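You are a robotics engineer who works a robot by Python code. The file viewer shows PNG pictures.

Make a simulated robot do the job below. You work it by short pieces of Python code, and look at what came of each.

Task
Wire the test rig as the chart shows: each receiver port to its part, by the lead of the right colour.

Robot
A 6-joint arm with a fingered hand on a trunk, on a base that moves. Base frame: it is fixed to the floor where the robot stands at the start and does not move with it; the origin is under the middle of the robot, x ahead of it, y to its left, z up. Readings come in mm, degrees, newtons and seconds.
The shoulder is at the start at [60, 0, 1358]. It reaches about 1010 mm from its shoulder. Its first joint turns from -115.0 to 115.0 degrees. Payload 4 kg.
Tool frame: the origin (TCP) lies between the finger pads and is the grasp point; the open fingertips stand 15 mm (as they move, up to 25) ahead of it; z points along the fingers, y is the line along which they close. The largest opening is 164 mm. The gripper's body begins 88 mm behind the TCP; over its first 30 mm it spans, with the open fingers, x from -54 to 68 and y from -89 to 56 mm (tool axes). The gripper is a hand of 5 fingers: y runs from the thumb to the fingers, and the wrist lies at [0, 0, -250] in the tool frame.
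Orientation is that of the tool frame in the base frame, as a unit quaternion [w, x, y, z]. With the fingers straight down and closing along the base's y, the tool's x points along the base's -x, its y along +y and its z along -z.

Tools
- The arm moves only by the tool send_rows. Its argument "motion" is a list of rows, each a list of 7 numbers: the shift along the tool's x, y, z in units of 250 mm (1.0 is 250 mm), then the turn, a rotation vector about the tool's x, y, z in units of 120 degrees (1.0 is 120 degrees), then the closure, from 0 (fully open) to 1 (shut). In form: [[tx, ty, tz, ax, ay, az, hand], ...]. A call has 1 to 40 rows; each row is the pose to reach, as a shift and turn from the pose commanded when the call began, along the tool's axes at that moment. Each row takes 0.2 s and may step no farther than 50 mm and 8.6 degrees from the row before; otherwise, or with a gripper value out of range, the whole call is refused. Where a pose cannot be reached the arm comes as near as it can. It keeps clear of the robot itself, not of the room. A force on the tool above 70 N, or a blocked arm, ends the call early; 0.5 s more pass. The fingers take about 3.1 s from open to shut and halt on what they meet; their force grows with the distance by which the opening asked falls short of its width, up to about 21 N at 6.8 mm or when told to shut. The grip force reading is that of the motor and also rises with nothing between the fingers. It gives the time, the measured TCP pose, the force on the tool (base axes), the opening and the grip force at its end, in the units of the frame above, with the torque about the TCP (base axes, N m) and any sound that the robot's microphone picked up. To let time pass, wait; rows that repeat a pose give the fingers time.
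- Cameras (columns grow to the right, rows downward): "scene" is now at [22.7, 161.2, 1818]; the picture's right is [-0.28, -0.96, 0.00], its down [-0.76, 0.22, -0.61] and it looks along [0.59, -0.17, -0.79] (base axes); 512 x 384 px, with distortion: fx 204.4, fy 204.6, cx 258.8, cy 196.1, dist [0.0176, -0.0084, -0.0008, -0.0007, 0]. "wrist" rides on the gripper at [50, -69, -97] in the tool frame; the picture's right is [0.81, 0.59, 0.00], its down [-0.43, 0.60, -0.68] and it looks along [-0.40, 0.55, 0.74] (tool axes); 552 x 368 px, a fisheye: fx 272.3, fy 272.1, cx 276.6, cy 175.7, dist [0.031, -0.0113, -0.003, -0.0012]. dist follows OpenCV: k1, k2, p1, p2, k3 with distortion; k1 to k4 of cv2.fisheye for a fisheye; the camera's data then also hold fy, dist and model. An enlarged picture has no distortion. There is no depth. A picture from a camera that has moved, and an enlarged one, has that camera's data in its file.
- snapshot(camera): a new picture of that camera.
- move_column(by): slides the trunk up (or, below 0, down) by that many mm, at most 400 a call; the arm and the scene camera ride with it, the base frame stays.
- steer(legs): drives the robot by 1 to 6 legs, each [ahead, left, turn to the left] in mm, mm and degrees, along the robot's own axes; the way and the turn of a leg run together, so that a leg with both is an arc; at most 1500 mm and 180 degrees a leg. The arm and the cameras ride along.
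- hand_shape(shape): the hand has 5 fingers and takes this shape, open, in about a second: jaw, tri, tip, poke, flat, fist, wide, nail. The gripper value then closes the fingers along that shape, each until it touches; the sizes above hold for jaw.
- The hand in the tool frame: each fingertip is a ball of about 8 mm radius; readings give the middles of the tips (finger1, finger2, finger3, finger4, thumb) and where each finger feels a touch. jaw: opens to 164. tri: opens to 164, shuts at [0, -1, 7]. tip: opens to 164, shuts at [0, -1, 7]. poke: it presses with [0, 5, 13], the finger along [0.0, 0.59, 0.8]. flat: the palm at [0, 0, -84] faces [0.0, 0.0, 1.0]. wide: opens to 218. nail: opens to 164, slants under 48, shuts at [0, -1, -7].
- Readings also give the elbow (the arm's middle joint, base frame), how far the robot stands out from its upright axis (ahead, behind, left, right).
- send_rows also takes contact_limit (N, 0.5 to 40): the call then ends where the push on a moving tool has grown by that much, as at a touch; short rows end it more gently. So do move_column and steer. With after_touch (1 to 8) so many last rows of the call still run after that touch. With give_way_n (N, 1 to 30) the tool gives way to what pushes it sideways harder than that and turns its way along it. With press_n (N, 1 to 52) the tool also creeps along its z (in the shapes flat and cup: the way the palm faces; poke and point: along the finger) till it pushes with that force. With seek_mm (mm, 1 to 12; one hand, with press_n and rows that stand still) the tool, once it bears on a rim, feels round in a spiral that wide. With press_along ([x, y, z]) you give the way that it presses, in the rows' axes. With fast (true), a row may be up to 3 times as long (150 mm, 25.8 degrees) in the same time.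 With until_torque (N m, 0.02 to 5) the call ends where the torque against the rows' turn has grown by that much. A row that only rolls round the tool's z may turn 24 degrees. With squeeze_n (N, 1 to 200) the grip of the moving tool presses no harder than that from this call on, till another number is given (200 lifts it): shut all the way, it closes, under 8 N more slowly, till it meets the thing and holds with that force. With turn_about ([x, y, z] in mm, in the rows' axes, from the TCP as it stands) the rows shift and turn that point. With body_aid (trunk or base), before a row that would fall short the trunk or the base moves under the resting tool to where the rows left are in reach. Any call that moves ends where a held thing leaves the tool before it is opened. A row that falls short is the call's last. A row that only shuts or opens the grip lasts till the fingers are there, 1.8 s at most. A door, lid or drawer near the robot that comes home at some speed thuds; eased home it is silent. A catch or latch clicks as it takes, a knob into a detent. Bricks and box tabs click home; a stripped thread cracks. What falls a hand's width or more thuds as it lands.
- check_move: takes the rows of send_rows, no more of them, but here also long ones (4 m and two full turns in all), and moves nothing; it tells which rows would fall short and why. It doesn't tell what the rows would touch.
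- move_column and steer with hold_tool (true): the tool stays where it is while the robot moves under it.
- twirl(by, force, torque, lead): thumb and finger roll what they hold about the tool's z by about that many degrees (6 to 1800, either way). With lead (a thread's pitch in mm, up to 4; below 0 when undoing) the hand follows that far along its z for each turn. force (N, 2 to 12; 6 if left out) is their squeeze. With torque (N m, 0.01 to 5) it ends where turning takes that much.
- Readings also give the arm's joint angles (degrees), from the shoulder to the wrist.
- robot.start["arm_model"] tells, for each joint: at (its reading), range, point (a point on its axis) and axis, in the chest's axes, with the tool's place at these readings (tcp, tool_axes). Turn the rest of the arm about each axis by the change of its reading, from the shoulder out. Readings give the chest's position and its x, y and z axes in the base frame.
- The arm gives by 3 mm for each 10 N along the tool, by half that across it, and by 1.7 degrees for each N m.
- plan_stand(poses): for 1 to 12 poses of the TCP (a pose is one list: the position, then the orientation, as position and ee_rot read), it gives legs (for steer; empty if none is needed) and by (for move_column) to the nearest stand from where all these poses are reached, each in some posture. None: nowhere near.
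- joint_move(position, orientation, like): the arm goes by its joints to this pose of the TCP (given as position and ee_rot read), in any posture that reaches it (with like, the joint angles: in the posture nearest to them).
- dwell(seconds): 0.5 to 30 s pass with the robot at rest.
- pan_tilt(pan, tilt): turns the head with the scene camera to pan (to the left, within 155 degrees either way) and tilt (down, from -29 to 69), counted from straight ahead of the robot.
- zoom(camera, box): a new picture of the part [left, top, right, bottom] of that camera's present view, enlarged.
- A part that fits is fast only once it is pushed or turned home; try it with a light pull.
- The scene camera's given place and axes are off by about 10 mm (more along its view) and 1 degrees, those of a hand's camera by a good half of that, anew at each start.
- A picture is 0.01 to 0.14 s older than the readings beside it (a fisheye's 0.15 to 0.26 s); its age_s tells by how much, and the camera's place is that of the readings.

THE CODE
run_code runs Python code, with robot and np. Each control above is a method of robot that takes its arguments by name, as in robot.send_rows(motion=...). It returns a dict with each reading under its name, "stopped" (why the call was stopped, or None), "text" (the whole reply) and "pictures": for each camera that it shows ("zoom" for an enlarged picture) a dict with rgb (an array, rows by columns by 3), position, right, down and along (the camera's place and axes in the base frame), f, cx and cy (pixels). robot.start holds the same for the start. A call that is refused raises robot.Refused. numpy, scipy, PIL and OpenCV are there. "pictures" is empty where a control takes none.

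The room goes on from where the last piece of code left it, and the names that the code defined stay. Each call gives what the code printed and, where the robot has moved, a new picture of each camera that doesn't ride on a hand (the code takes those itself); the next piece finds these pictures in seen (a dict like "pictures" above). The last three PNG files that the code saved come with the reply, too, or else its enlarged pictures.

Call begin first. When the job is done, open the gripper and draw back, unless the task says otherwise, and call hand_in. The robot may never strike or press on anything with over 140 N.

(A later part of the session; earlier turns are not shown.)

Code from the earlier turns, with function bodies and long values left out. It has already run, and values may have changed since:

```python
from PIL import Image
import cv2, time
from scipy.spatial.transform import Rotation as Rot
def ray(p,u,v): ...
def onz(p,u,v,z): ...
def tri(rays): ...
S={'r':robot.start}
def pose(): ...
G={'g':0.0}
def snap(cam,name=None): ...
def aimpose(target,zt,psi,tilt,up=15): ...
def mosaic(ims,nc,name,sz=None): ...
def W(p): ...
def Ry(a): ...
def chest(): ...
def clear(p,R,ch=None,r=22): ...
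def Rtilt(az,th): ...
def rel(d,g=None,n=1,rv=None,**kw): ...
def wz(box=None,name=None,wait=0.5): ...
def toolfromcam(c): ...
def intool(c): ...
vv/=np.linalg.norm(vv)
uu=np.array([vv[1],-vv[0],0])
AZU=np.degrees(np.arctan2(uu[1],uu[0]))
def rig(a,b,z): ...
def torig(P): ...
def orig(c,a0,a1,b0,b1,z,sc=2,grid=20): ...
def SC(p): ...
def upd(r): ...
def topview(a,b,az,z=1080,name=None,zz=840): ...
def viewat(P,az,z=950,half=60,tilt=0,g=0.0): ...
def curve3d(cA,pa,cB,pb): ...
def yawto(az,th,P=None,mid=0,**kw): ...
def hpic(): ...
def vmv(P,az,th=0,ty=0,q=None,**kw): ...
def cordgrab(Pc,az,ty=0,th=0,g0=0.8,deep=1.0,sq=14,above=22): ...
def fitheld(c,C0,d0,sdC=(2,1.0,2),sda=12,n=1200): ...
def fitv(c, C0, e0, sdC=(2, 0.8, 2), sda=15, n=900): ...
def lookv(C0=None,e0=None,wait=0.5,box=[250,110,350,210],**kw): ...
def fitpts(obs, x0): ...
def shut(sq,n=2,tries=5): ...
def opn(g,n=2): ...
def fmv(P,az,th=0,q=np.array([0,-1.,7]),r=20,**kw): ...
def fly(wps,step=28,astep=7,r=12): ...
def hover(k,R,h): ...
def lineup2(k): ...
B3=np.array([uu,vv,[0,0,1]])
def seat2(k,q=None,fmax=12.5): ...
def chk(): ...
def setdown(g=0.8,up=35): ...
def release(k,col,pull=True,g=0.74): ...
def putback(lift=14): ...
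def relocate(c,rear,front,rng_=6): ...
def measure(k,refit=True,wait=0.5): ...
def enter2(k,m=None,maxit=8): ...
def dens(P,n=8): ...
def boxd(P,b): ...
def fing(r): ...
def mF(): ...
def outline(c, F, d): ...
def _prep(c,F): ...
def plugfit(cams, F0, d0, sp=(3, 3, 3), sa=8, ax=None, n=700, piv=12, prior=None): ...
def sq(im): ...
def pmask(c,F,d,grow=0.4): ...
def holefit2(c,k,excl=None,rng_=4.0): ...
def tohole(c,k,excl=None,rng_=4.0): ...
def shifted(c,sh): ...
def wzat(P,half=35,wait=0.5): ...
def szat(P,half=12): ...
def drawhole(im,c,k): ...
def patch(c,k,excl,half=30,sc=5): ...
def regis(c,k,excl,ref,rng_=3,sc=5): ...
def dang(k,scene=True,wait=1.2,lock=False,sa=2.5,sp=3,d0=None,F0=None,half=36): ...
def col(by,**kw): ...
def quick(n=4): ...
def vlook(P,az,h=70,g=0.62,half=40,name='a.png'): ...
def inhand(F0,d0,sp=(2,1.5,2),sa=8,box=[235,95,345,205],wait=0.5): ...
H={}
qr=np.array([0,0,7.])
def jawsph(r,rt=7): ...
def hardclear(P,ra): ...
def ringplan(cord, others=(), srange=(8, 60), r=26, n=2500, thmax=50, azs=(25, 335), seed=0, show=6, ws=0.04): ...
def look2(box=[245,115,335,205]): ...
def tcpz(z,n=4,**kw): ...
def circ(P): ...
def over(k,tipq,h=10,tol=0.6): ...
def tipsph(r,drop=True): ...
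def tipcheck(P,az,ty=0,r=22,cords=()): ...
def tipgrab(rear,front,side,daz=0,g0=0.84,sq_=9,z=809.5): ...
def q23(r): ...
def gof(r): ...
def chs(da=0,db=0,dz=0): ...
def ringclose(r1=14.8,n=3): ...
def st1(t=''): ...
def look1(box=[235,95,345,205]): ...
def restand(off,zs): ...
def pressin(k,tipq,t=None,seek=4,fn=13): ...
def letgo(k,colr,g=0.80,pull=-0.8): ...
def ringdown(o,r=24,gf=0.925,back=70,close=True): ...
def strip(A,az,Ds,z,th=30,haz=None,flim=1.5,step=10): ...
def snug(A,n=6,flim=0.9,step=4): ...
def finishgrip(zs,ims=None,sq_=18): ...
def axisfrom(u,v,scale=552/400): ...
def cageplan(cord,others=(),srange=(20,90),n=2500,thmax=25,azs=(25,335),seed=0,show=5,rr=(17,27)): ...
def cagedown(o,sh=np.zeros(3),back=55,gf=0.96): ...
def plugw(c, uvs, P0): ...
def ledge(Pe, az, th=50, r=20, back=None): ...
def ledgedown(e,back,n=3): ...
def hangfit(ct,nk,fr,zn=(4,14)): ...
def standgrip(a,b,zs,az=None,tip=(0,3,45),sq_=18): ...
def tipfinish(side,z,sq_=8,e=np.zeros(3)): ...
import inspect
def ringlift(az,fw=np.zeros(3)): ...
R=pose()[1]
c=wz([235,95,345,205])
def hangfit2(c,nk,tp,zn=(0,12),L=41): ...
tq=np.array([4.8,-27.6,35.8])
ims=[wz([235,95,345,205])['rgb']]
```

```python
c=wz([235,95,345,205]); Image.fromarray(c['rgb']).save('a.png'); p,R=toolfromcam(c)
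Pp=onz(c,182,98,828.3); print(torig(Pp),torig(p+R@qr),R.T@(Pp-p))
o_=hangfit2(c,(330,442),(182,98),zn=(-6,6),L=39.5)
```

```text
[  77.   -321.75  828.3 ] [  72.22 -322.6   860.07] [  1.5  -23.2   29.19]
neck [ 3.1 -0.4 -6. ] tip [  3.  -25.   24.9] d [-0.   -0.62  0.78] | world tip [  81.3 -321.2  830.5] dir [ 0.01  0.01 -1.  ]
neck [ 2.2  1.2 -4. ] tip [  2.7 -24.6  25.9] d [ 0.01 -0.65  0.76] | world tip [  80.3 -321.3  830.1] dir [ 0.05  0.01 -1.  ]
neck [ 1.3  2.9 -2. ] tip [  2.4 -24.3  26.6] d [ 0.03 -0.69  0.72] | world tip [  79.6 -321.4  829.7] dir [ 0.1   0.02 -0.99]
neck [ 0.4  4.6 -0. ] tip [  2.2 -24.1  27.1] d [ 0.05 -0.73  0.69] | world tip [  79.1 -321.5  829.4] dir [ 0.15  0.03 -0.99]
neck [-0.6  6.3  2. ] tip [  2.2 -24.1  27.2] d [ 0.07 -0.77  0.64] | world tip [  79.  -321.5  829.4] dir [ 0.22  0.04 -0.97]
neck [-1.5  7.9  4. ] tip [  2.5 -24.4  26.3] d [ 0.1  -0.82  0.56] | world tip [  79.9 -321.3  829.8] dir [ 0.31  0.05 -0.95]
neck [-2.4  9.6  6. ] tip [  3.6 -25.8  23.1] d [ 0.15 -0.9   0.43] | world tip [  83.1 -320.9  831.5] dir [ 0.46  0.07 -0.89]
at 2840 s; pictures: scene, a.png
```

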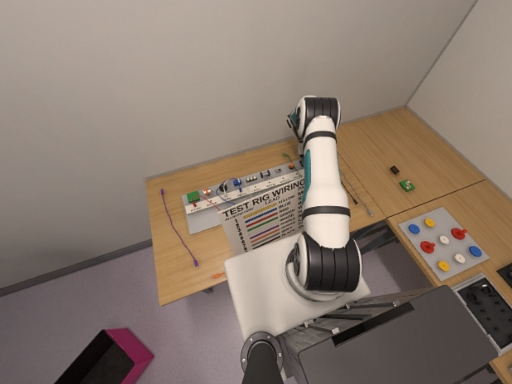

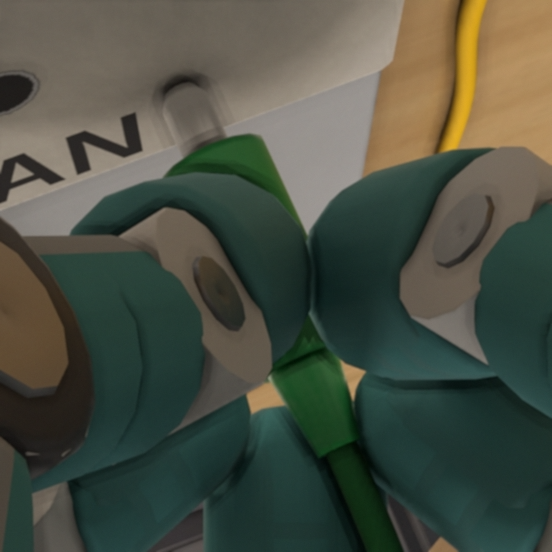

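```python
def rmove(dP,az,th,g=None,n=5,q=qr,**kw):
    p,R=pose(); P=p+R@q+dP; R1=Rtilt(AZU+az,th); rv=np.degrees(Rot.from_matrix(R1@R.T).as_rotvec())
    g0=G['g']; g1=g0 if g is None else g; G['g']=g1; rows=[]
    for k in range(1,n+1):
        t=k/n; Rk=Rot.from_rotvec(np.radians(rv*t)).as_matrix()@R; pk=p+R@q+dP*t-Rk@q
        rows.append([*map(float,R.T@(pk-p)/250),*map(float,R.T@rv*t/120),float(g1)])
    return upd(robot.send_rows(motion=rows,**kw))
ims=[]
rmove(uu*6.5+vv*1.2+[0,0,-0.8],28,-27,n=6); ims.append(wz([235,95,345,205])['rgb']); print(torig(pose()[0]+pose()[1]@qr),mF(),S['r'].get('touch'))
rmove(uu*0.5+[0,0,-6],28,-18,g=0.895,n=5); ims.append(wz([235,95,345,205])['rgb']); print(torig(pose()[0]+pose()[1]@qr),mF(),S['r'].get('touch'))
mosaic(ims,2,'a.png')
```

```text
[  78.79 -322.96  859.56] [ 0.32 -0.17 -0.04] None
[  80.56 -322.24  852.84] [-0.2   0.09 -0.29] None
at 2844 s; pictures: scene, a.png
```

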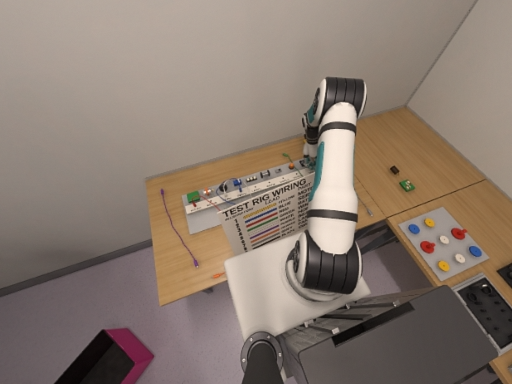

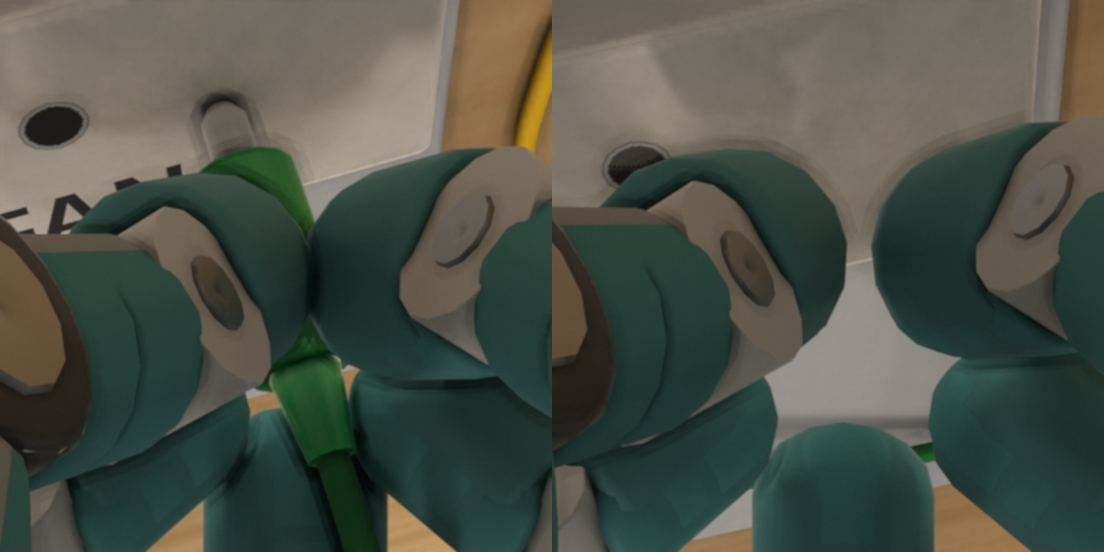

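```python
c0=W(snap('wrist')); rel([0,0,30],n=4); vmv(rig(60,-325,930),28,0,0,qr); opn(0.3)
c=W(snap('wrist')); mosaic([c0['rgb'],c['rgb']],2,'a.png')
```

```text
at 2851 s; pictures: scene, a.png
```

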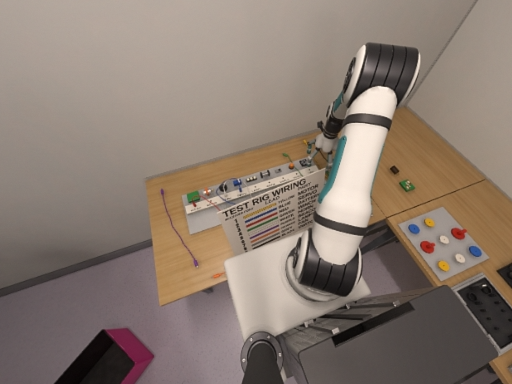

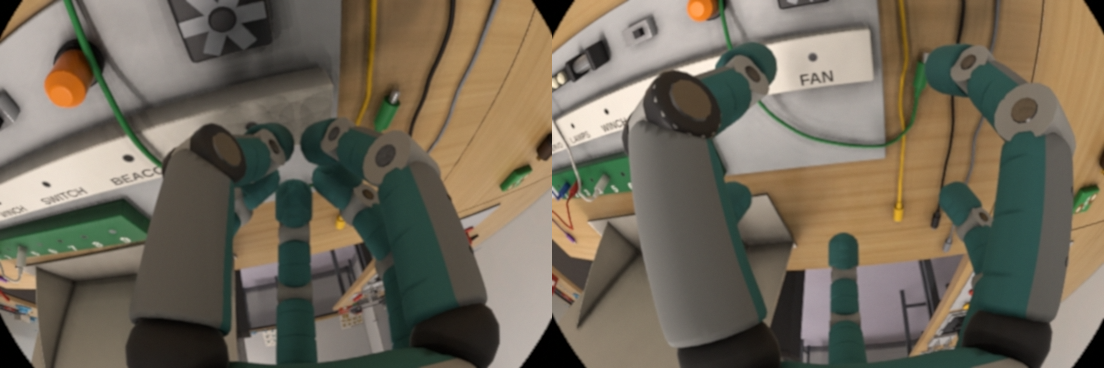

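```python
opn(0.0); vmv(rig(60,-325,1000),28,0,0,qr)
c1=topview(0,-450,10,z=1150); c1f=W(snap('wrist'))
im1=orig(c1f,-340,360,-900,-140,805,1.2,50)
Image.fromarray(im1).save('a.png'); Image.fromarray(c1f['rgb']).save('b.png')
```

```text
at 2856 s; pictures: scene, a.png, b.png
```

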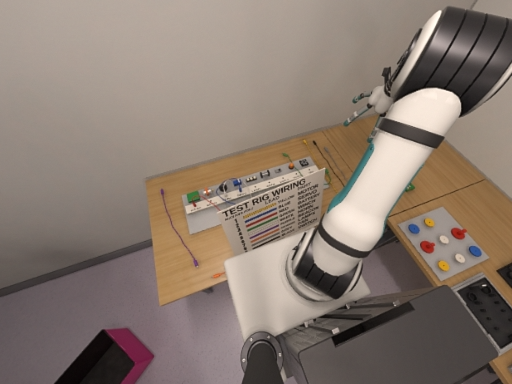

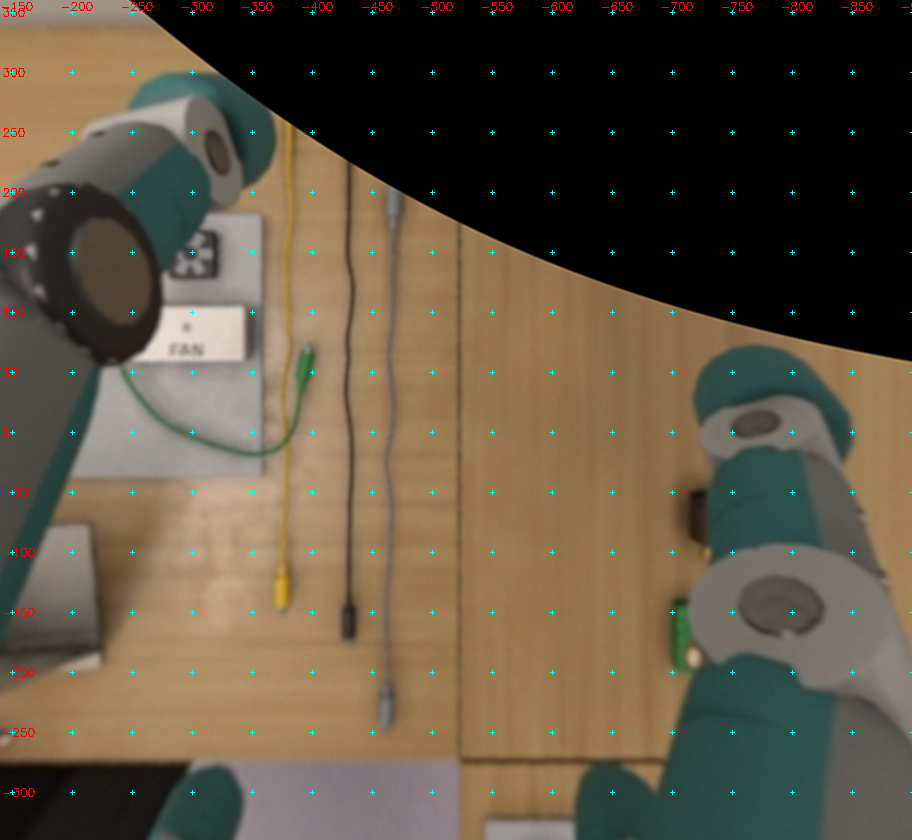

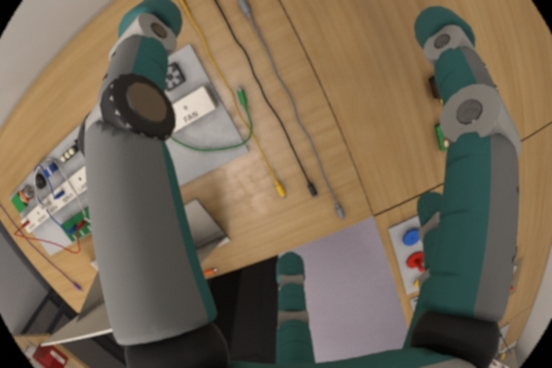

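```python
c1=viewat(rig(190,-190,810),20,z=960,half=75)
im1=orig(c1,100,280,-280,-100,809,3,20)
mosaic([c1['rgb'],cv2.resize(im1,(552,552))],2,'a.png')
```

```text
Traceback (most recent call last):
  File "code418", line 1, in <module>
    c1=viewat(rig(190,-190,810),20,z=960,half=75)
  File "code121", line 3, in viewat
    p,R=aimpose(np.array(P,float),z,AZU+az-90,tilt,up=14); mv(p,R,g=g)
                                                           ~~^^^^^^^^^
  File "code166", line 4, in mv
    r=_mv0(p1,R1,g,**kw); p,R=pose(); e=np.linalg.norm(p-p1); ea=np.degrees(Rot.from_matrix(R.T@R1).magnitude())
  File "code28", line 15, in mv
    if c is None or c['m']<1.5 or c['chart']<mc or c['wall']<mw or c['table']<mt: raise RuntimeError(f'unsafe path {c}')
                                                                                  ^^^^^^^^^^^^^^^^^^^^^^^^^^^^^^^^^^^^^^
RuntimeError: unsafe path {'m': 26.0, 'chart': 115.0, 'wall': -8.0, 'table': 145.0}
at 2856 s; pictures: none, as the robot has not moved
```

```python
for az in (20,50,80,110,140):
    p,R=aimpose(rig(190,-190,810),960,AZU+az-90,0,up=14); print(az,torig(p).round(0),clear(p,R,r=90))
```

```text
20 [ 239. -204.  960.] {'q': array([ 18.,  57.,  68.,   0.,  55., 142.]), 'm': 26.0, 'chart': 199.0, 'wall': -8.0, 'table': 145.0}
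50 [ 239. -178.  960.] {'q': array([ 15.,  55.,  71.,   0.,  54., 114.]), 'm': 27.1, 'chart': 202.0, 'wall': -7.0, 'table': 145.0}
80 [ 226. -155.  960.] {'q': array([14., 53., 76.,  0., 51., 86.]), 'm': 29.7, 'chart': 209.0, 'wall': -2.0, 'table': 145.0}
110 [ 204. -141.  960.] {'q': array([13., 49., 83.,  0., 48., 56.]), 'm': 32.9, 'chart': 189.0, 'wall': 40.0, 'table': 145.0}
140 [ 178. -141.  960.] {'q': array([14., 46., 89.,  0., 45., 26.]), 'm': 35.9, 'chart': 176.0, 'wall': 45.0, 'table': 145.0}
at 2856 s; pictures: none, as the robot has not moved
```

```python
yawto(140,0,rig(150,-200,1050))
c1=viewat(rig(190,-190,810),140,z=960,half=75)
im1=orig(c1,100,280,-280,-100,809,3,20)
mosaic([c1['rgb'],cv2.resize(im1,(552,552))],2,'a.png')
```

```text
at 2865 s; pictures: scene, a.png
```

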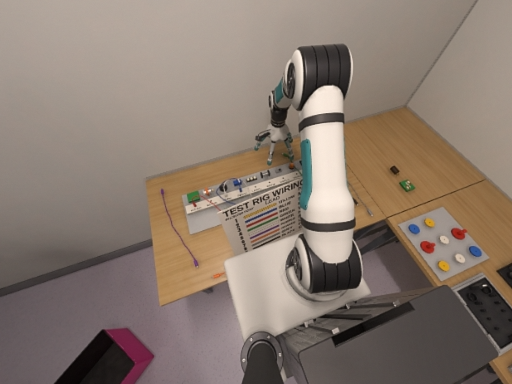

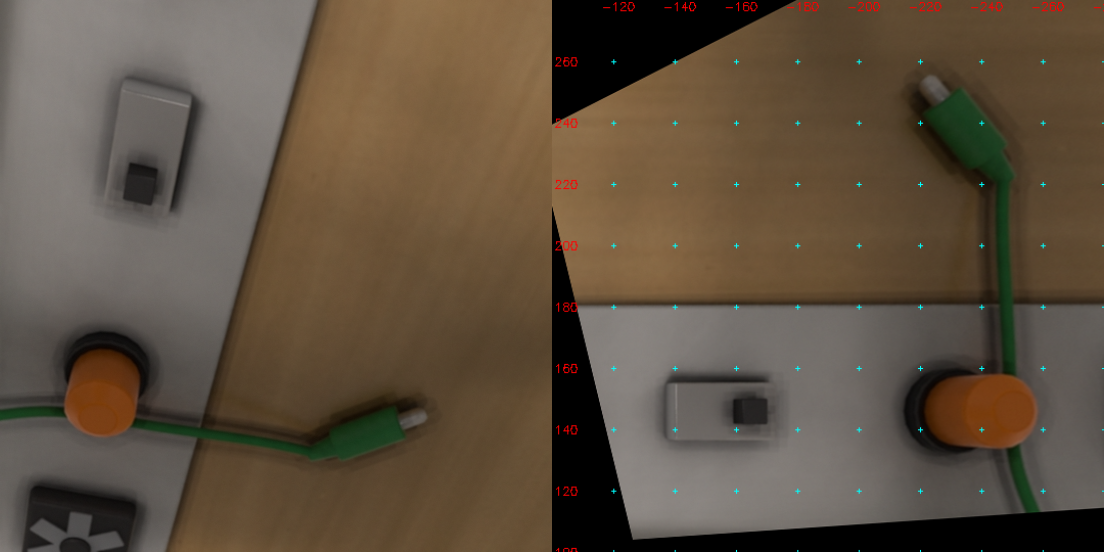

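```python
rear,front=relocate(c1,(229,-242),(246,-227))
Pm=np.r_[(np.array(rear[:2])+np.array(front[:2]))/2,811]
gc=np.array([[222,-247,808],[190,-247,810],[160,-247,816],[130,-245,824],[100,-240,828],[60,-238,828]],float)
for haz in (120,130,140,150,160,300,310,320):
    for ty in (-5,0,5):
        R=Rtilt(AZU+haz,0)@Ry(ty); cl=clear(rig(*Pm)-R@[0,-1,7],R,r=25)
        print(haz,ty,tipcheck(Pm,haz,ty,22,[gc]),cl['m'],cl['wall'])
```

```text
found [ 228.63 -242.44] [ 247.21 -227.25] 26
120 -5 {'outer': np.float64(-4.4), 'cord': [1.0], 'tips': [[317.0, -150.0, 816.0], [127.0, -260.0, 836.0]]} 26.0 49.0
120 0 {'outer': np.float64(2.0), 'cord': [2.5], 'tips': [[316.0, -150.0, 826.0], [126.0, -260.0, 826.0]]} 32.3 54.0
120 5 {'outer': np.float64(-6.4), 'cord': [4.2], 'tips': [[315.0, -151.0, 836.0], [125.0, -261.0, 816.0]]} 37.9 58.0
130 -5 {'outer': np.float64(-4.4), 'cord': [12.2], 'tips': [[301.0, -138.0, 816.0], [133.0, -278.0, 836.0]]} 27.4 48.0
130 0 {'outer': np.float64(-1.5), 'cord': [12.0], 'tips': [[300.0, -138.0, 826.0], [132.0, -280.0, 826.0]]} 32.3 51.0
130 5 {'outer': np.float64(-6.4), 'cord': [11.8], 'tips': [[299.0, -139.0, 836.0], [131.0, -280.0, 816.0]]} 36.5 54.0
140 -5 {'outer': np.float64(-4.6), 'cord': [15.3], 'tips': [[283.0, -128.0, 816.0], [142.0, -296.0, 836.0]]} 28.8 47.0
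140 0 {'outer': np.float64(-8.0), 'cord': [15.1], 'tips': [[283.0, -129.0, 826.0], [141.0, -297.0, 826.0]]} 32.3 49.0
140 5 {'outer': np.float64(-8.0), 'cord': [15.0], 'tips': [[281.0, -130.0, 836.0], [141.0, -298.0, 816.0]]} 35.0 52.0
150 -5 {'outer': np.float64(-4.6), 'cord': [13.8], 'tips': [[264.0, -122.0, 816.0], [154.0, -312.0, 836.0]]} 30.4 47.0
150 0 {'outer': np.float64(-8.0), 'cord': [13.7], 'tips': [[263.0, -123.0, 826.0], [153.0, -313.0, 826.0]]} 32.3 50.0
150 5 {'outer': np.float64(-8.0), 'cord': [13.7], 'tips': [[263.0, -124.0, 836.0], [153.0, -314.0, 816.0]]} 33.4 52.0
160 -5 {'outer': np.float64(-4.4), 'cord': [10.4], 'tips': [[244.0, -119.0, 816.0], [169.0, -325.0, 836.0]]} 32.0 50.0
160 0 {'outer': np.float64(-2.0), 'cord': [10.4], 'tips': [[244.0, -120.0, 826.0], [168.0, -327.0, 826.0]]} 32.3 51.0
160 5 {'outer': np.float64(-6.6), 'cord': [10.3], 'tips': [[243.0, -121.0, 836.0], [168.0, -327.0, 816.0]]} 31.8 53.0
300 -5 {'outer': np.float64(-8.0), 'cord': [12.8], 'tips': [[159.0, -320.0, 816.0], [349.0, -210.0, 836.0]]} 25.6 56.0
300 0 {'outer': np.float64(-6.2), 'cord': [12.9], 'tips': [[160.0, -319.0, 826.0], [350.0, -209.0, 826.0]]} 31.2 52.0
300 5 {'outer': np.float64(-6.9), 'cord': [13.2], 'tips': [[161.0, -318.0, 836.0], [351.0, -209.0, 816.0]]} 26.4 48.0
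310 -5 {'outer': np.float64(-5.7), 'cord': [9.2], 'tips': [[175.0, -332.0, 816.0], [343.0, -191.0, 836.0]]} 15.0 58.0
310 0 {'outer': np.float64(-0.0), 'cord': [9.3], 'tips': [[176.0, -332.0, 826.0], [344.0, -190.0, 826.0]]} 21.2 55.0
310 5 {'outer': np.float64(-4.4), 'cord': [9.6], 'tips': [[177.0, -330.0, 836.0], [345.0, -190.0, 816.0]]} 26.1 52.0
320 -5 {'outer': np.float64(-4.4), 'cord': [5.4], 'tips': [[193.0, -342.0, 816.0], [334.0, -174.0, 836.0]]} 4.8 62.0
320 0 {'outer': np.float64(4.0), 'cord': [5.5], 'tips': [[193.0, -341.0, 826.0], [335.0, -172.0, 826.0]]} 11.2 59.0
320 5 {'outer': np.float64(-4.4), 'cord': [5.9], 'tips': [[194.0, -340.0, 836.0], [335.0, -172.0, 816.0]]} 16.7 55.0
at 2865 s; pictures: a.png
```

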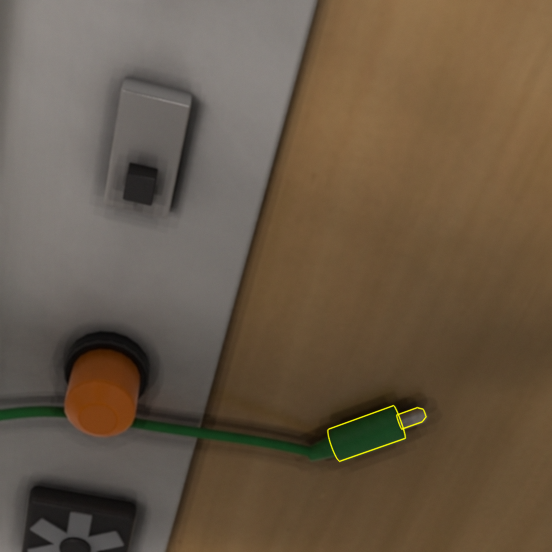

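```python
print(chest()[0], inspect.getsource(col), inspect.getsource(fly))
lift=[(200,-245,900),(120,-260,1000),(30,-300,1100),(10,-380,1200),(30,-400,1270),(-200,-560,1270)]
for dz in (0,100,200,300):
    print(dz,[ (lambda k: (k['m'],k['chart']) if k else None)(clear(rig(*P),Rtilt(AZU+123,0),ch=chs(dz=dz),r=15)) for P in [(238,-235,817)]+lift+[(-80,-400,950),(70,-328,840)]])
```

```text
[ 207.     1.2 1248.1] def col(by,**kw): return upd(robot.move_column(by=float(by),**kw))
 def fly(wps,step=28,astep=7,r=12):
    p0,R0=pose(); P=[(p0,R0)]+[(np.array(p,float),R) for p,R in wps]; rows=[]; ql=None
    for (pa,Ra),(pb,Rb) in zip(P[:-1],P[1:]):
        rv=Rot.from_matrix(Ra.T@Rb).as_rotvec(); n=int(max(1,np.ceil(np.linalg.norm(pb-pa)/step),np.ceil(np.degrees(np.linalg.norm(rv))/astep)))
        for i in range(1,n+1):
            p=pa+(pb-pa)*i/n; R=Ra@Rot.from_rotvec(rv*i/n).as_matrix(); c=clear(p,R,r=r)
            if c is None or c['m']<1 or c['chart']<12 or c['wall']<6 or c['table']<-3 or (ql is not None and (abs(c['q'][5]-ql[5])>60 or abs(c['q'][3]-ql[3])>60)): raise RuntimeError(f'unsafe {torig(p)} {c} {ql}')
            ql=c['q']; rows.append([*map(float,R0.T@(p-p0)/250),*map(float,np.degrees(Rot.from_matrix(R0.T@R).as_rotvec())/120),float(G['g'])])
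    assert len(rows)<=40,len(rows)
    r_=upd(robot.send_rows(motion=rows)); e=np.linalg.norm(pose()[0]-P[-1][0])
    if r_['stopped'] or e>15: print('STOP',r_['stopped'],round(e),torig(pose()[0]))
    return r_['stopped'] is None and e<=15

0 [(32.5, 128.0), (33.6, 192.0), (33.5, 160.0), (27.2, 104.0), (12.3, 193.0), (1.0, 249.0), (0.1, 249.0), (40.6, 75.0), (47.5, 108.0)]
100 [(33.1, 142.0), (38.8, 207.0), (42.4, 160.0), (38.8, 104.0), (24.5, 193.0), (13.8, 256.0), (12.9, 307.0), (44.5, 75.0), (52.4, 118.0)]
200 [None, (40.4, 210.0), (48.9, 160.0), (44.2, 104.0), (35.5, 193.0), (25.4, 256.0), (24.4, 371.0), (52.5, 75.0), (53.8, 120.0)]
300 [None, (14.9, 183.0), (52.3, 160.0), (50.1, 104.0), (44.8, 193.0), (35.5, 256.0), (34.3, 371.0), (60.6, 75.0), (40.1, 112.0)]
at 2865 s; pictures: none, as the robot has not moved
```

```python
col(100); vmv(rig(215,-235,960),123,0,0,qr)
upd(robot.hand_shape(shape='tip')); G['g']=0.0
print(tipcheck(Pm,123,0,22,[gc]))
tipgrab(rear,front,-1,daz=-6.3,g0=0.84)
```

```text
{'outer': np.float64(2.0), 'cord': [6.9], 'tips': [[312.0, -146.0, 826.0], [127.0, -266.0, 826.0]]}
hand az 122.96449057863198 {'q': array([20., 90., 42.,  0., 48., 36.]), 'm': 33.1, 'chart': 142.0, 'wall': 48.0, 'table': 1.5} outer [ 313. -145.  826.] [ 125. -266.  826.]
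fit (array([ 229.47, -241.76]), array([ 248.2 , -226.75])) 21 err [-1.13  0.13  0.  ]
Traceback (most recent call last):
  File "code423", line 4, in <module>
    tipgrab(rear,front,-1,daz=-6.3,g0=0.84)
    ~~~~~~~^^^^^^^^^^^^^^^^^^^^^^^^^^^^^^^^
  File "code328", line 3, in tipgrab
    bodygrab(rear,front,side=side,fwd=12,daz=daz,g0=g0,doshut=False,z=z); im0=np.array(Image.open('a.png'))[:,552:]
    ~~~~~~~~^^^^^^^^^^^^^^^^^^^^^^^^^^^^^^^^^^^^^^^^^^^^^^^^^^^^^^^^^^^^
  File "code204", line 9, in bodygrab
    if sc<22 or np.linalg.norm(e)>8: Image.fromarray(im0).save('a.png'); raise RuntimeError('check the picture')
                                                                         ^^^^^^^^^^^^^^^^^^^^^^^^^^^^^^^^^^^^^^^
RuntimeError: check the picture
at 2875 s; pictures: scene, a.png
```

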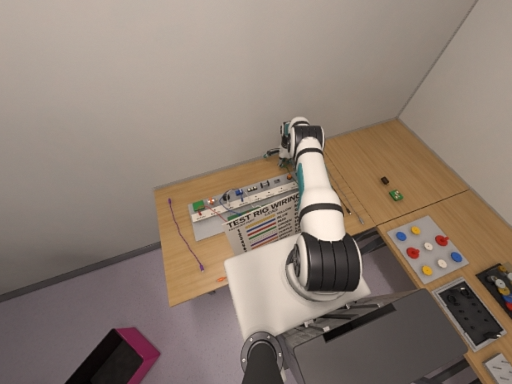

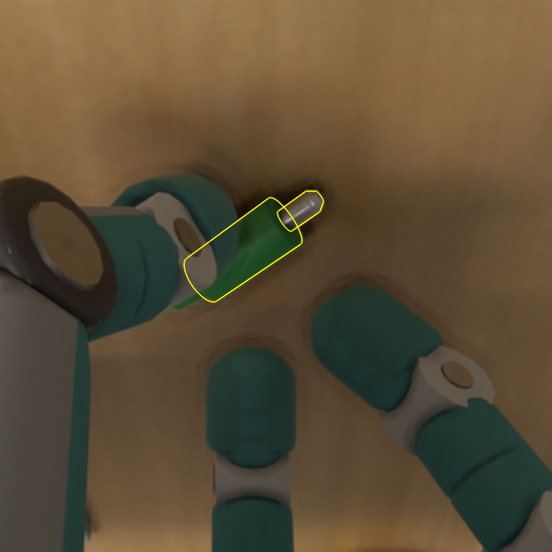

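```python
tipfinish(-1,809.5,9,np.array([-1.4,-0.2,0]))
```

```text
True [827. 811. 812. 829. 811.] None
shut gap 10.4 ff 8.7 f2 [7.2 9.5 5.5] f3 [-7.2  9.3  6.6]
[None, [4.7, 4.3, 8.2], [-5.6, 6.4, 7.7], None, [-0.5, -6.6, 7.6]] [0.  0.  0.8]
in hand: centre [-1.8 -1.1 10.9] pitch 7.0 d [0.99 0.09 0.12] inl 15 gap 10.6 ff 8.7
None [None, [5.3, 5.0, 6.8], [-5.8, 5.0, 8.4], None, [0.1, -7.2, 7.8]]
at 2884 s; pictures: scene, a.png
```

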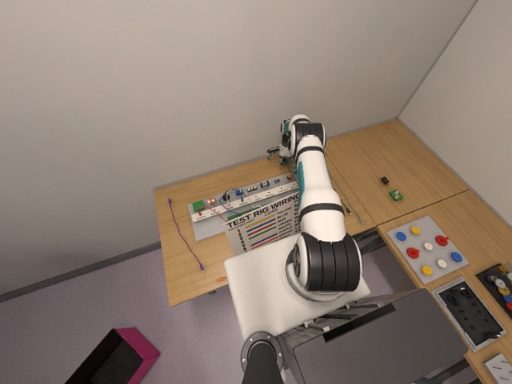

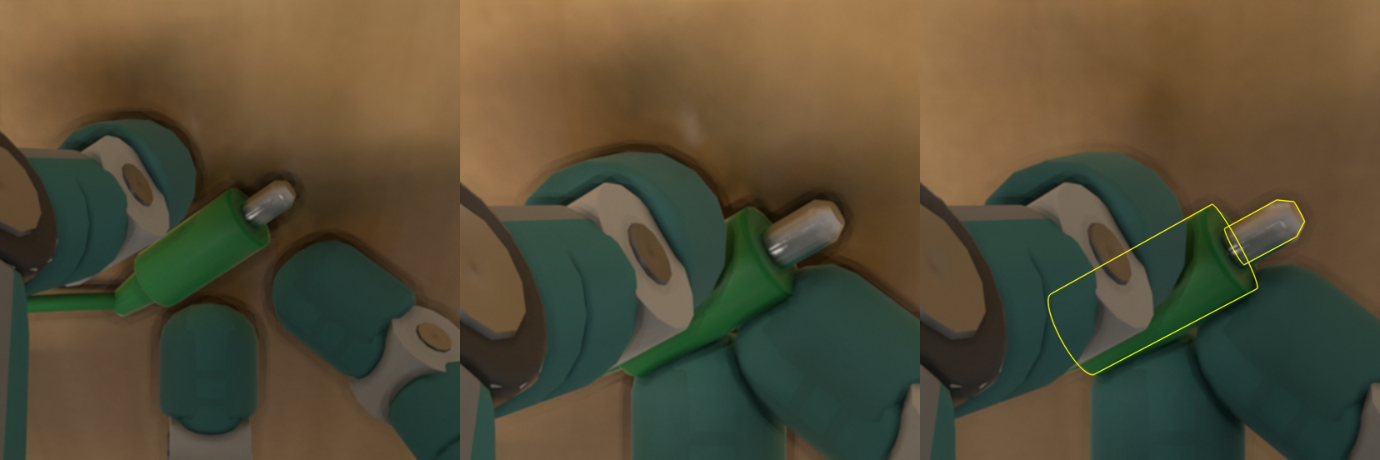

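```python
for P in [(205,-245,900),(125,-262,1000),(40,-305,1100),(20,-375,1200),(35,-400,1275)]:
    r=vmv(rig(*P),123,0,0,qr,step=18); print(P,r['stopped'],S['r']['finger_gap'],S['r']['finger_force'],mF())
    if r['stopped'] or S['r']['finger_gap']<5: break
upd(robot.dwell(seconds=1.5)); c=W(snap('wrist')); im=inhand(H['F'],H['d'])
mosaic([c['rgb'],cv2.resize(im,(368,368))[:, :368].repeat(1,1)],1,'a.png') if False else Image.fromarray(np.hstack([c['rgb'],cv2.resize(im,(368,368))])).save('a.png')
```

```text
(205, -245, 900) None 10.5 8.9 [0.39 0.08 0.12]
(125, -262, 1000) None 10.1 8.7 [-0.42  0.25 -0.22]
(40, -305, 1100) None 9.5 9.0 [-0.33 -0.14 -0.09]
(20, -375, 1200) None 9.6 9.6 [-0.18  0.04  0.21]
   >> heard: thud
t 2895.8 pos [773.1, -289.3, 1282.0] F [0.6, -0.2, 0.2] gap 0.1 ff 2.1 J [42.8, 27.8, 0.0, 83.1, -0.4, 69.0, 13.9] STOP stopped in row 5: the held thing left the tool; the commanded pose is now the measured one
(35, -400, 1275) stopped in row 5: the held thing left the tool; the commanded pose is now the measured one 0.1 2.1 [0.19 0.21 0.05]
in hand: centre [-3.3 -1.2  9.5] pitch 7.0 d [0.95 0.28 0.11] inl 4 gap 0.1 ff 9.0
at 2899 s; pictures: scene, a.png
```

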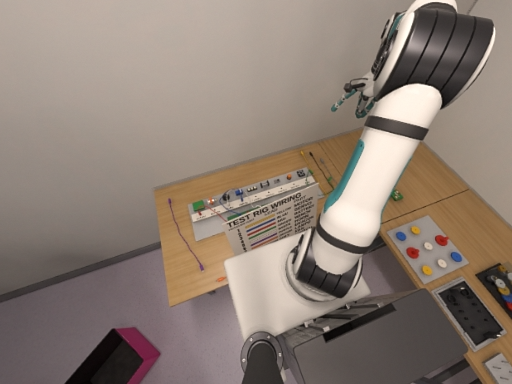

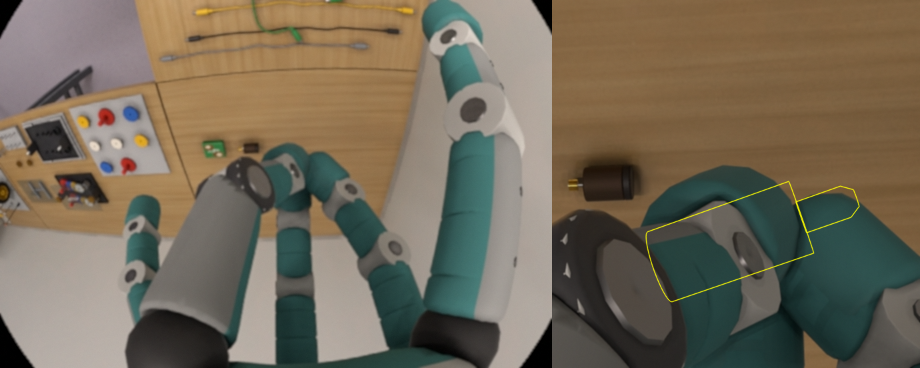

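```python
vmv(rig(35,-400,1100),123,0,0,qr); upd(robot.hand_shape(shape='jaw')); G['g']=0.0
c1=viewat(rig(10,-380,805),123,z=1020,half=105)
im1=orig(c1,-130,150,-520,-240,807,2.5,20)
mosaic([cv2.resize(c1['rgb'],(700,700)),im1],2,'a.png')
```

```text
t 2899.3 pos [772.2, -289.8, 1282.7] F [-0.1, -0.1, 0.4] gap 0.1 ff 9.2 J [42.9, 27.6, 0.0, 83.2, -0.3, 69.0, 13.8] STOP stopped in row 2: the held thing left the tool; the commanded pose is now the measured one
at 2903 s; pictures: scene, a.png
```

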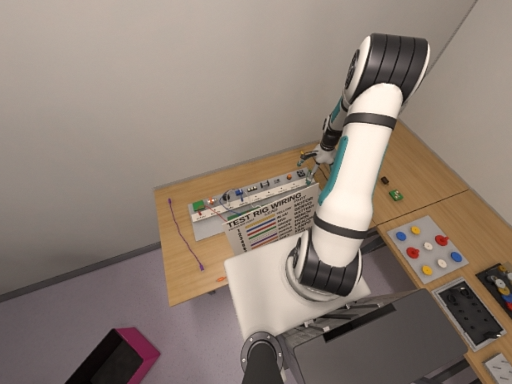

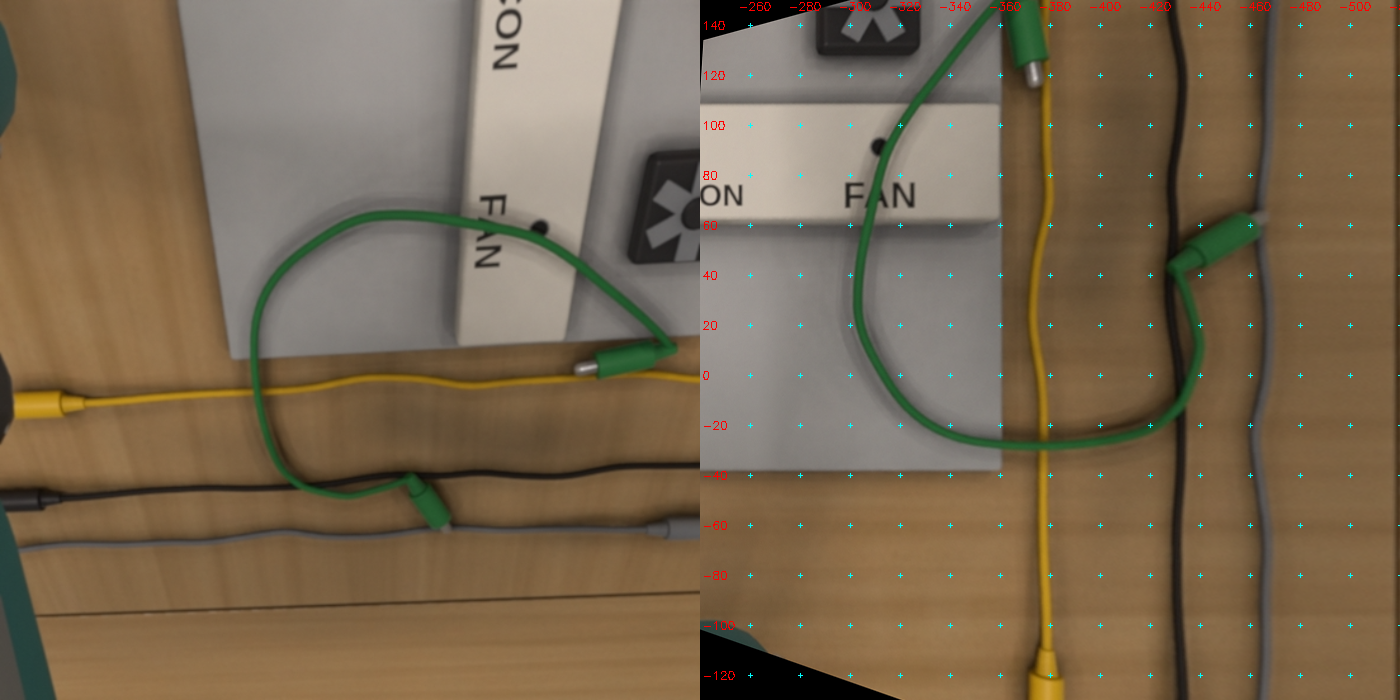

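```python
cA=viewat(rig(105,-330,815),123,z=930,half=75)
yawto(30,0,rig(100,-340,960)); cB=viewat(rig(105,-330,815),30,z=930,half=75)
mosaic([cA['rgb'],cB['rgb']],2,'a.png')
```

```text
at 2911 s; pictures: scene, a.png
```

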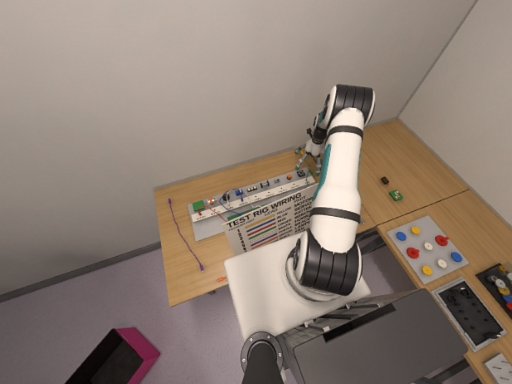

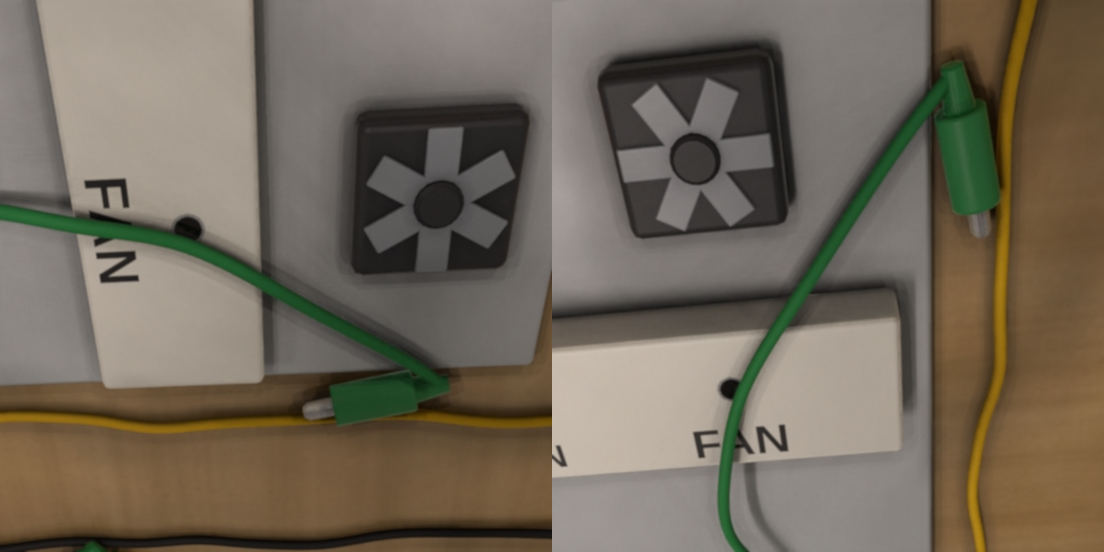

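```python
pa=[(443,385),(410,363),(365,338),(320,315),(275,291),(230,265),(185,245),(140,234),(80,224),(20,214)]
pb=[(400,68),(393,85),(368,118),(335,162),(300,215),(270,262),(243,305),(215,345),(195,385),(183,425),(175,470),(172,505),(180,535),(192,552)]
cv=curve3d(cA,pa,cB,pb); print(cv.round(1))
gcord=np.vstack([cv[:,:3],[[15,-300,818],[-10,-320,811],[-25,-350,808],[-27,-400,806]]])
yel=np.array([[260,-381,805.3],[180,-380,805.3],[120,-378,805.3],[70,-379,805.3],[30,-373,805.3],[-20,-377,805.3],[-110,-378,805.3]])
plug1=np.array([[160,-364,809],[125,-372,809]])
res=ringplan(gcord,[yel,plug1],srange=(15,75),r=22,n=2500)
```

```text
[[ 156.1 -364.4  808.5    0. ]
 [ 147.1 -360.5  802.2    0. ]
 [ 131.6 -343.2  814.9    0. ]
 [ 118.8 -332.   820.5    0. ]
 [ 107.1 -322.3  824.4    0. ]
 [  96.2 -313.8  826.     0. ]
 [  85.7 -307.9  826.3    0. ]
 [  75.6 -303.6  828.4    0. ]
 [  62.3 -299.6  830.1    0. ]
 [  48.9 -296.6  829.9    0. ]]
score s az th ty | angle cord hard other | point | m chart
[[  -9.8   30.5  335.    30.2   -0.    34.9   -4.9   -7.    -3.5  136.1 -348.2  811.3    8.8   57. ]
 [  -9.9   29.9  116.8  -23.6   16.7   35.8   -4.9   -7.    -3.6  136.5 -348.6  810.9    8.2   62. ]
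 [ -10.4   20.6  261.9   15.6  -23.    34.1   -4.4   -8.    -7.8  141.8 -354.6  806.5   13.8   72. ]
 [ -10.5   19.6  257.3    6.7  -32.8   33.1   -6.1   -8.    -7.4  142.4 -355.3  806.    10.6   52. ]
 [ -10.6   24.5  265.    23.3  -19.2   31.7   -3.    -8.    -2.8  139.6 -352.1  808.4   42.2   77. ]]
at 2911 s; pictures: none, as the robot has not moved
```

```python
cA=viewat(rig(25,-310,820),30,z=930,half=70)
yawto(200,0,rig(40,-320,960)); cB=viewat(rig(25,-310,820),200,z=930,half=70)
print(torig(cA['position']),torig(cB['position']))
mosaic([cA['rgb'],cB['rgb']],2,'a.png')
```

```text
[ 144.09 -312.08 1027.59] [ -88.54 -285.5  1028.74]
at 2921 s; pictures: scene, a.png
```

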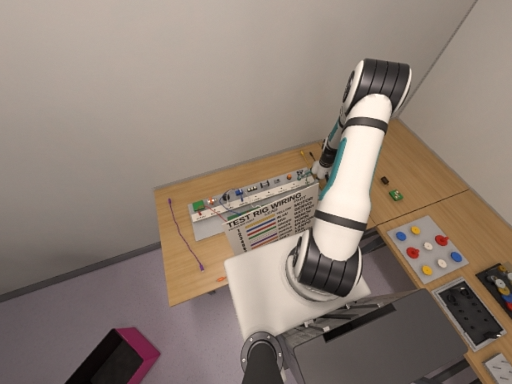

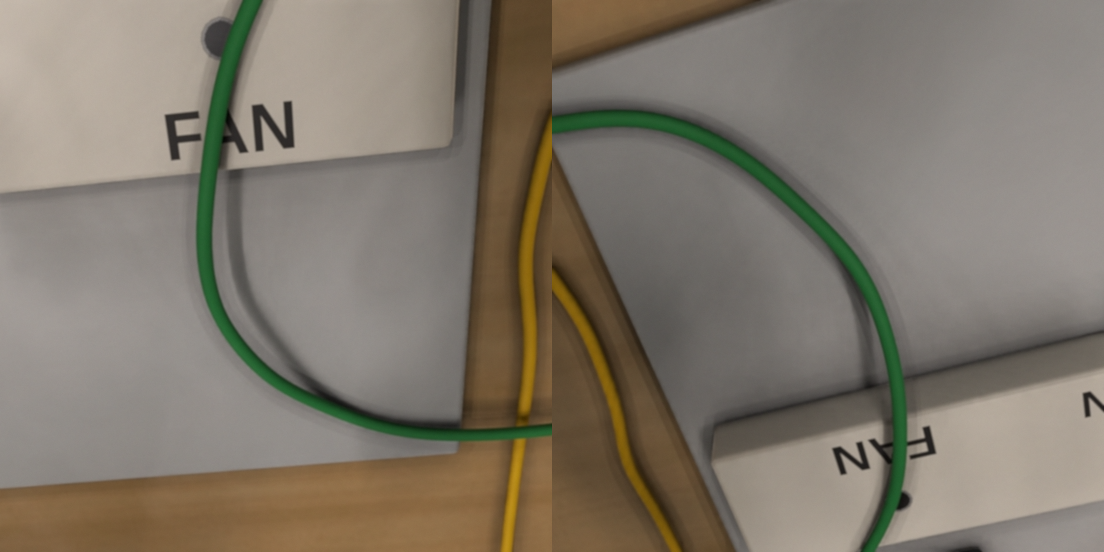

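```python
pa=[(240,35),(222,90),(210,165),(204,225),(208,280),(228,330),(265,372),(320,403),(390,428),(460,435)]
pb=[(318,552),(338,505),(347,450),(347,395),(337,340),(315,285),(280,238),(235,193),(185,155),(130,128),(75,118),(30,120),(0,125)]
cv2_=curve3d(cA,pa,cB,pb); print(cv2_.round(1))
print(np.array([torig(onz(cA,*q,z)) for q,z in zip(pa,[828,828,829,829,827,822,815,809,807.3,807.3])]).round(1))
```

```text
[[  87.1 -307.9  827.8    0. ]
 [  76.2 -303.3  824.4    0. ]
 [  56.2 -298.3  812.5    0. ]
 [  50.2 -297.1  829.9    0.5]
 [  42.8 -296.9  840.5    0.1]
 [  47.1 -301.7  868.4    0. ]
 [   4.9 -306.6  820.8    0. ]
 [ -11.8 -320.4  813.     0. ]
 [ -24.4 -339.7  810.2    0.1]
 [ -28.5 -358.5  810.4    0.6]]
[[  87.2 -307.9  828. ]
 [  77.4 -303.4  828. ]
 [  62.9 -299.4  829. ]
 [  49.8 -296.6  829. ]
 [  35.5 -295.7  827. ]
 [  18.8 -298.6  822. ]
 [   1.  -306.5  815. ]
 [ -14.7 -320.6  809. ]
 [ -26.6 -340.   807.3]
 [ -31.1 -359.8  807.3]]
at 2921 s; pictures: none, as the robot has not moved
```

```python
gcord=np.array([[156,-364,808],[131,-344,815],[118,-332,821],[100,-317,828],[87,-308,828],[77,-303.4,828.5],[63,-299.4,829.5],[50,-296.8,829.5],[36,-296,828],[21,-299,824.5],[4,-306.5,819],[-12,-320.4,812],[-25,-340,809.5],[-29,-359,809.5],[-27,-400,807]])
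res=cageplan(gcord,[yel],srange=(110,160),n=2000,thmax=30,azs=(5,300),rr=(19,24))
```

```text
score s az th ty | margin cord hard other | point | r m chart
[[   2.9  150.4  247.3   -2.5   -4.     8.9    1.9    2.1   46.1   26.7 -295.7  815.9   21.5   53.1   63. ]
 [   2.8  154.2  173.2   -4.9    3.5    8.7    1.9    1.9   47.6   28.5 -294.4  815.8   19.4   54.1   66. ]
 [   2.8  153.5   28.     4.7   -0.9    8.7    2.     2.    47.3   26.3 -293.8  815.6   20.9   54.8   69. ]
 [   2.7  150.2  248.9   -5.4   -5.9    8.9    2.2    1.8   46.    27.5 -294.3  816.5   20.9   38.6   61. ]
 [   2.5  154.   247.    -7.3   -1.1    8.5    1.8    1.7   46.4   28.6 -292.9  816.3   19.7   48.5   77. ]]
at 2921 s; pictures: none, as the robot has not moved
```

```python
cagedown(res[1],sh=np.zeros(3),gf=0.945)
```

```text
rest [1.74 0.42 1.53]
stopped in row 11: the force on the tool changed by as much as was asked; the commanded pose now lies on the row's line, as far along as the tool got 1.7 [None, None, None, None, [-4.7, -21.5, 15.9]] [-0.24  0.44  1.37]
closed None 16.1 2.6 None [[7.2, 9.2, 4.5], [0.1, -13.8, 5.5]]
 None 16.1 3.8 None [[7.2, 9.2, 4.5], [0.1, -13.8, 5.5]]
[0.11 0.07 0.27] heard: thud
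at 2936 s; pictures: scene, a.png
```

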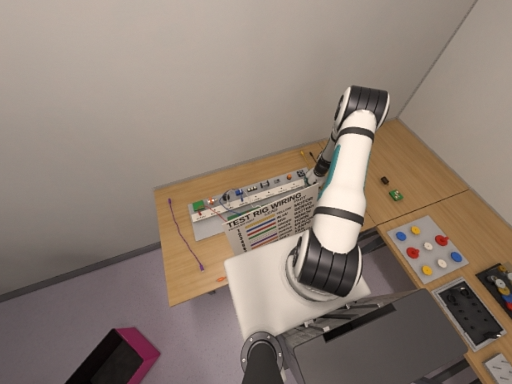

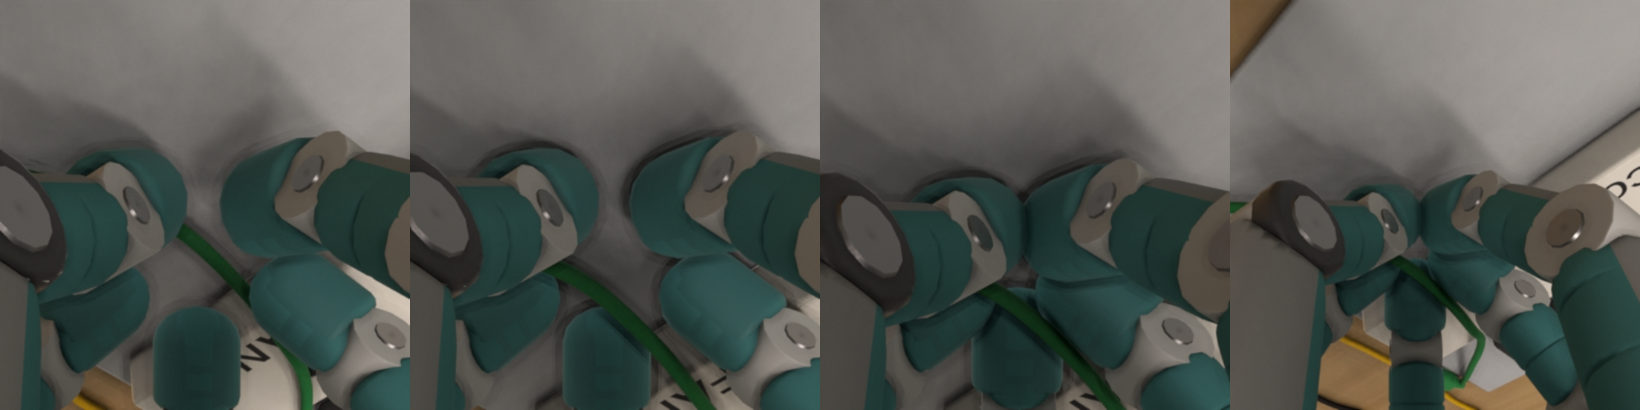

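```python
S['heard']=None
for P in [(55,-312,900),(80,-332,970),(70,-330,1030)]:
    for tr in range(2):
        r=vmv(rig(*P),175,0,0,qr,step=12)
        if not r['stopped']: break
    print(P,mF(),S['heard'])
upd(robot.dwell(seconds=2)); c=W(snap('wrist')); s_=szat(rig(80,-350,900),45)
Image.fromarray(c['rgb']).save('a.png')
```

```text
(55, -312, 900) [ 0.34  0.15 -0.13] None
(80, -332, 970) [0.01 0.12 0.21] None
(70, -330, 1030) [ 0.13 -0.32  0.19] None
at 2945 s; pictures: scene, b.png, a.png
```

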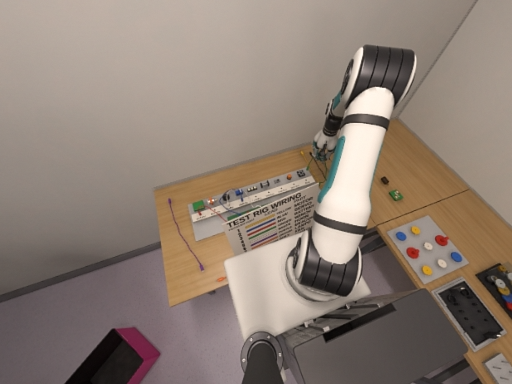

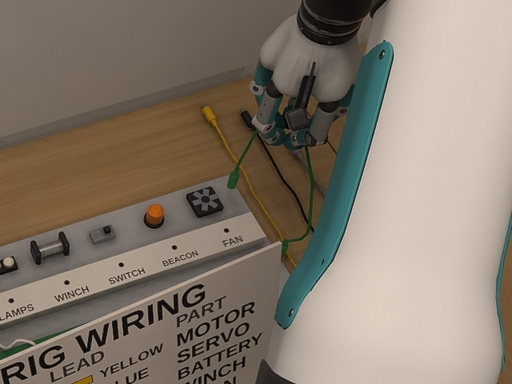

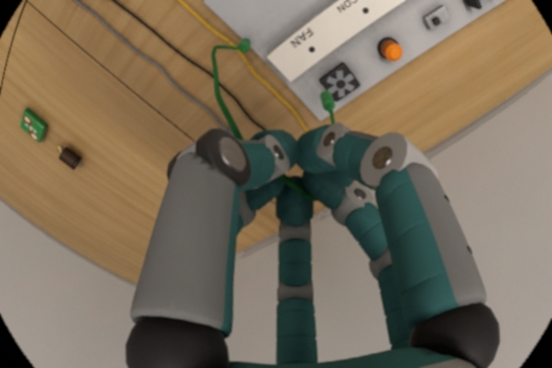

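```python
def tr2(*obs):
    P,e=tri([ray(cc,u,v) for cc,u,v in obs]); return torig(P).round(1),np.round(e,1)
print(tr2((s_,233,180),(c,327,99)), tr2((s_,284,244),(c,215,48)))
c1=wz([200,10,380,190]); Image.fromarray(c1['rgb']).save('a.png')
```

```text
(array([ 117.8, -316.8,  890.6]), array([0.3, 0.3])) (array([  14.9, -355.1,  870. ]), array([13.5, 13.5]))
at 2945 s; pictures: scene, a.png
```

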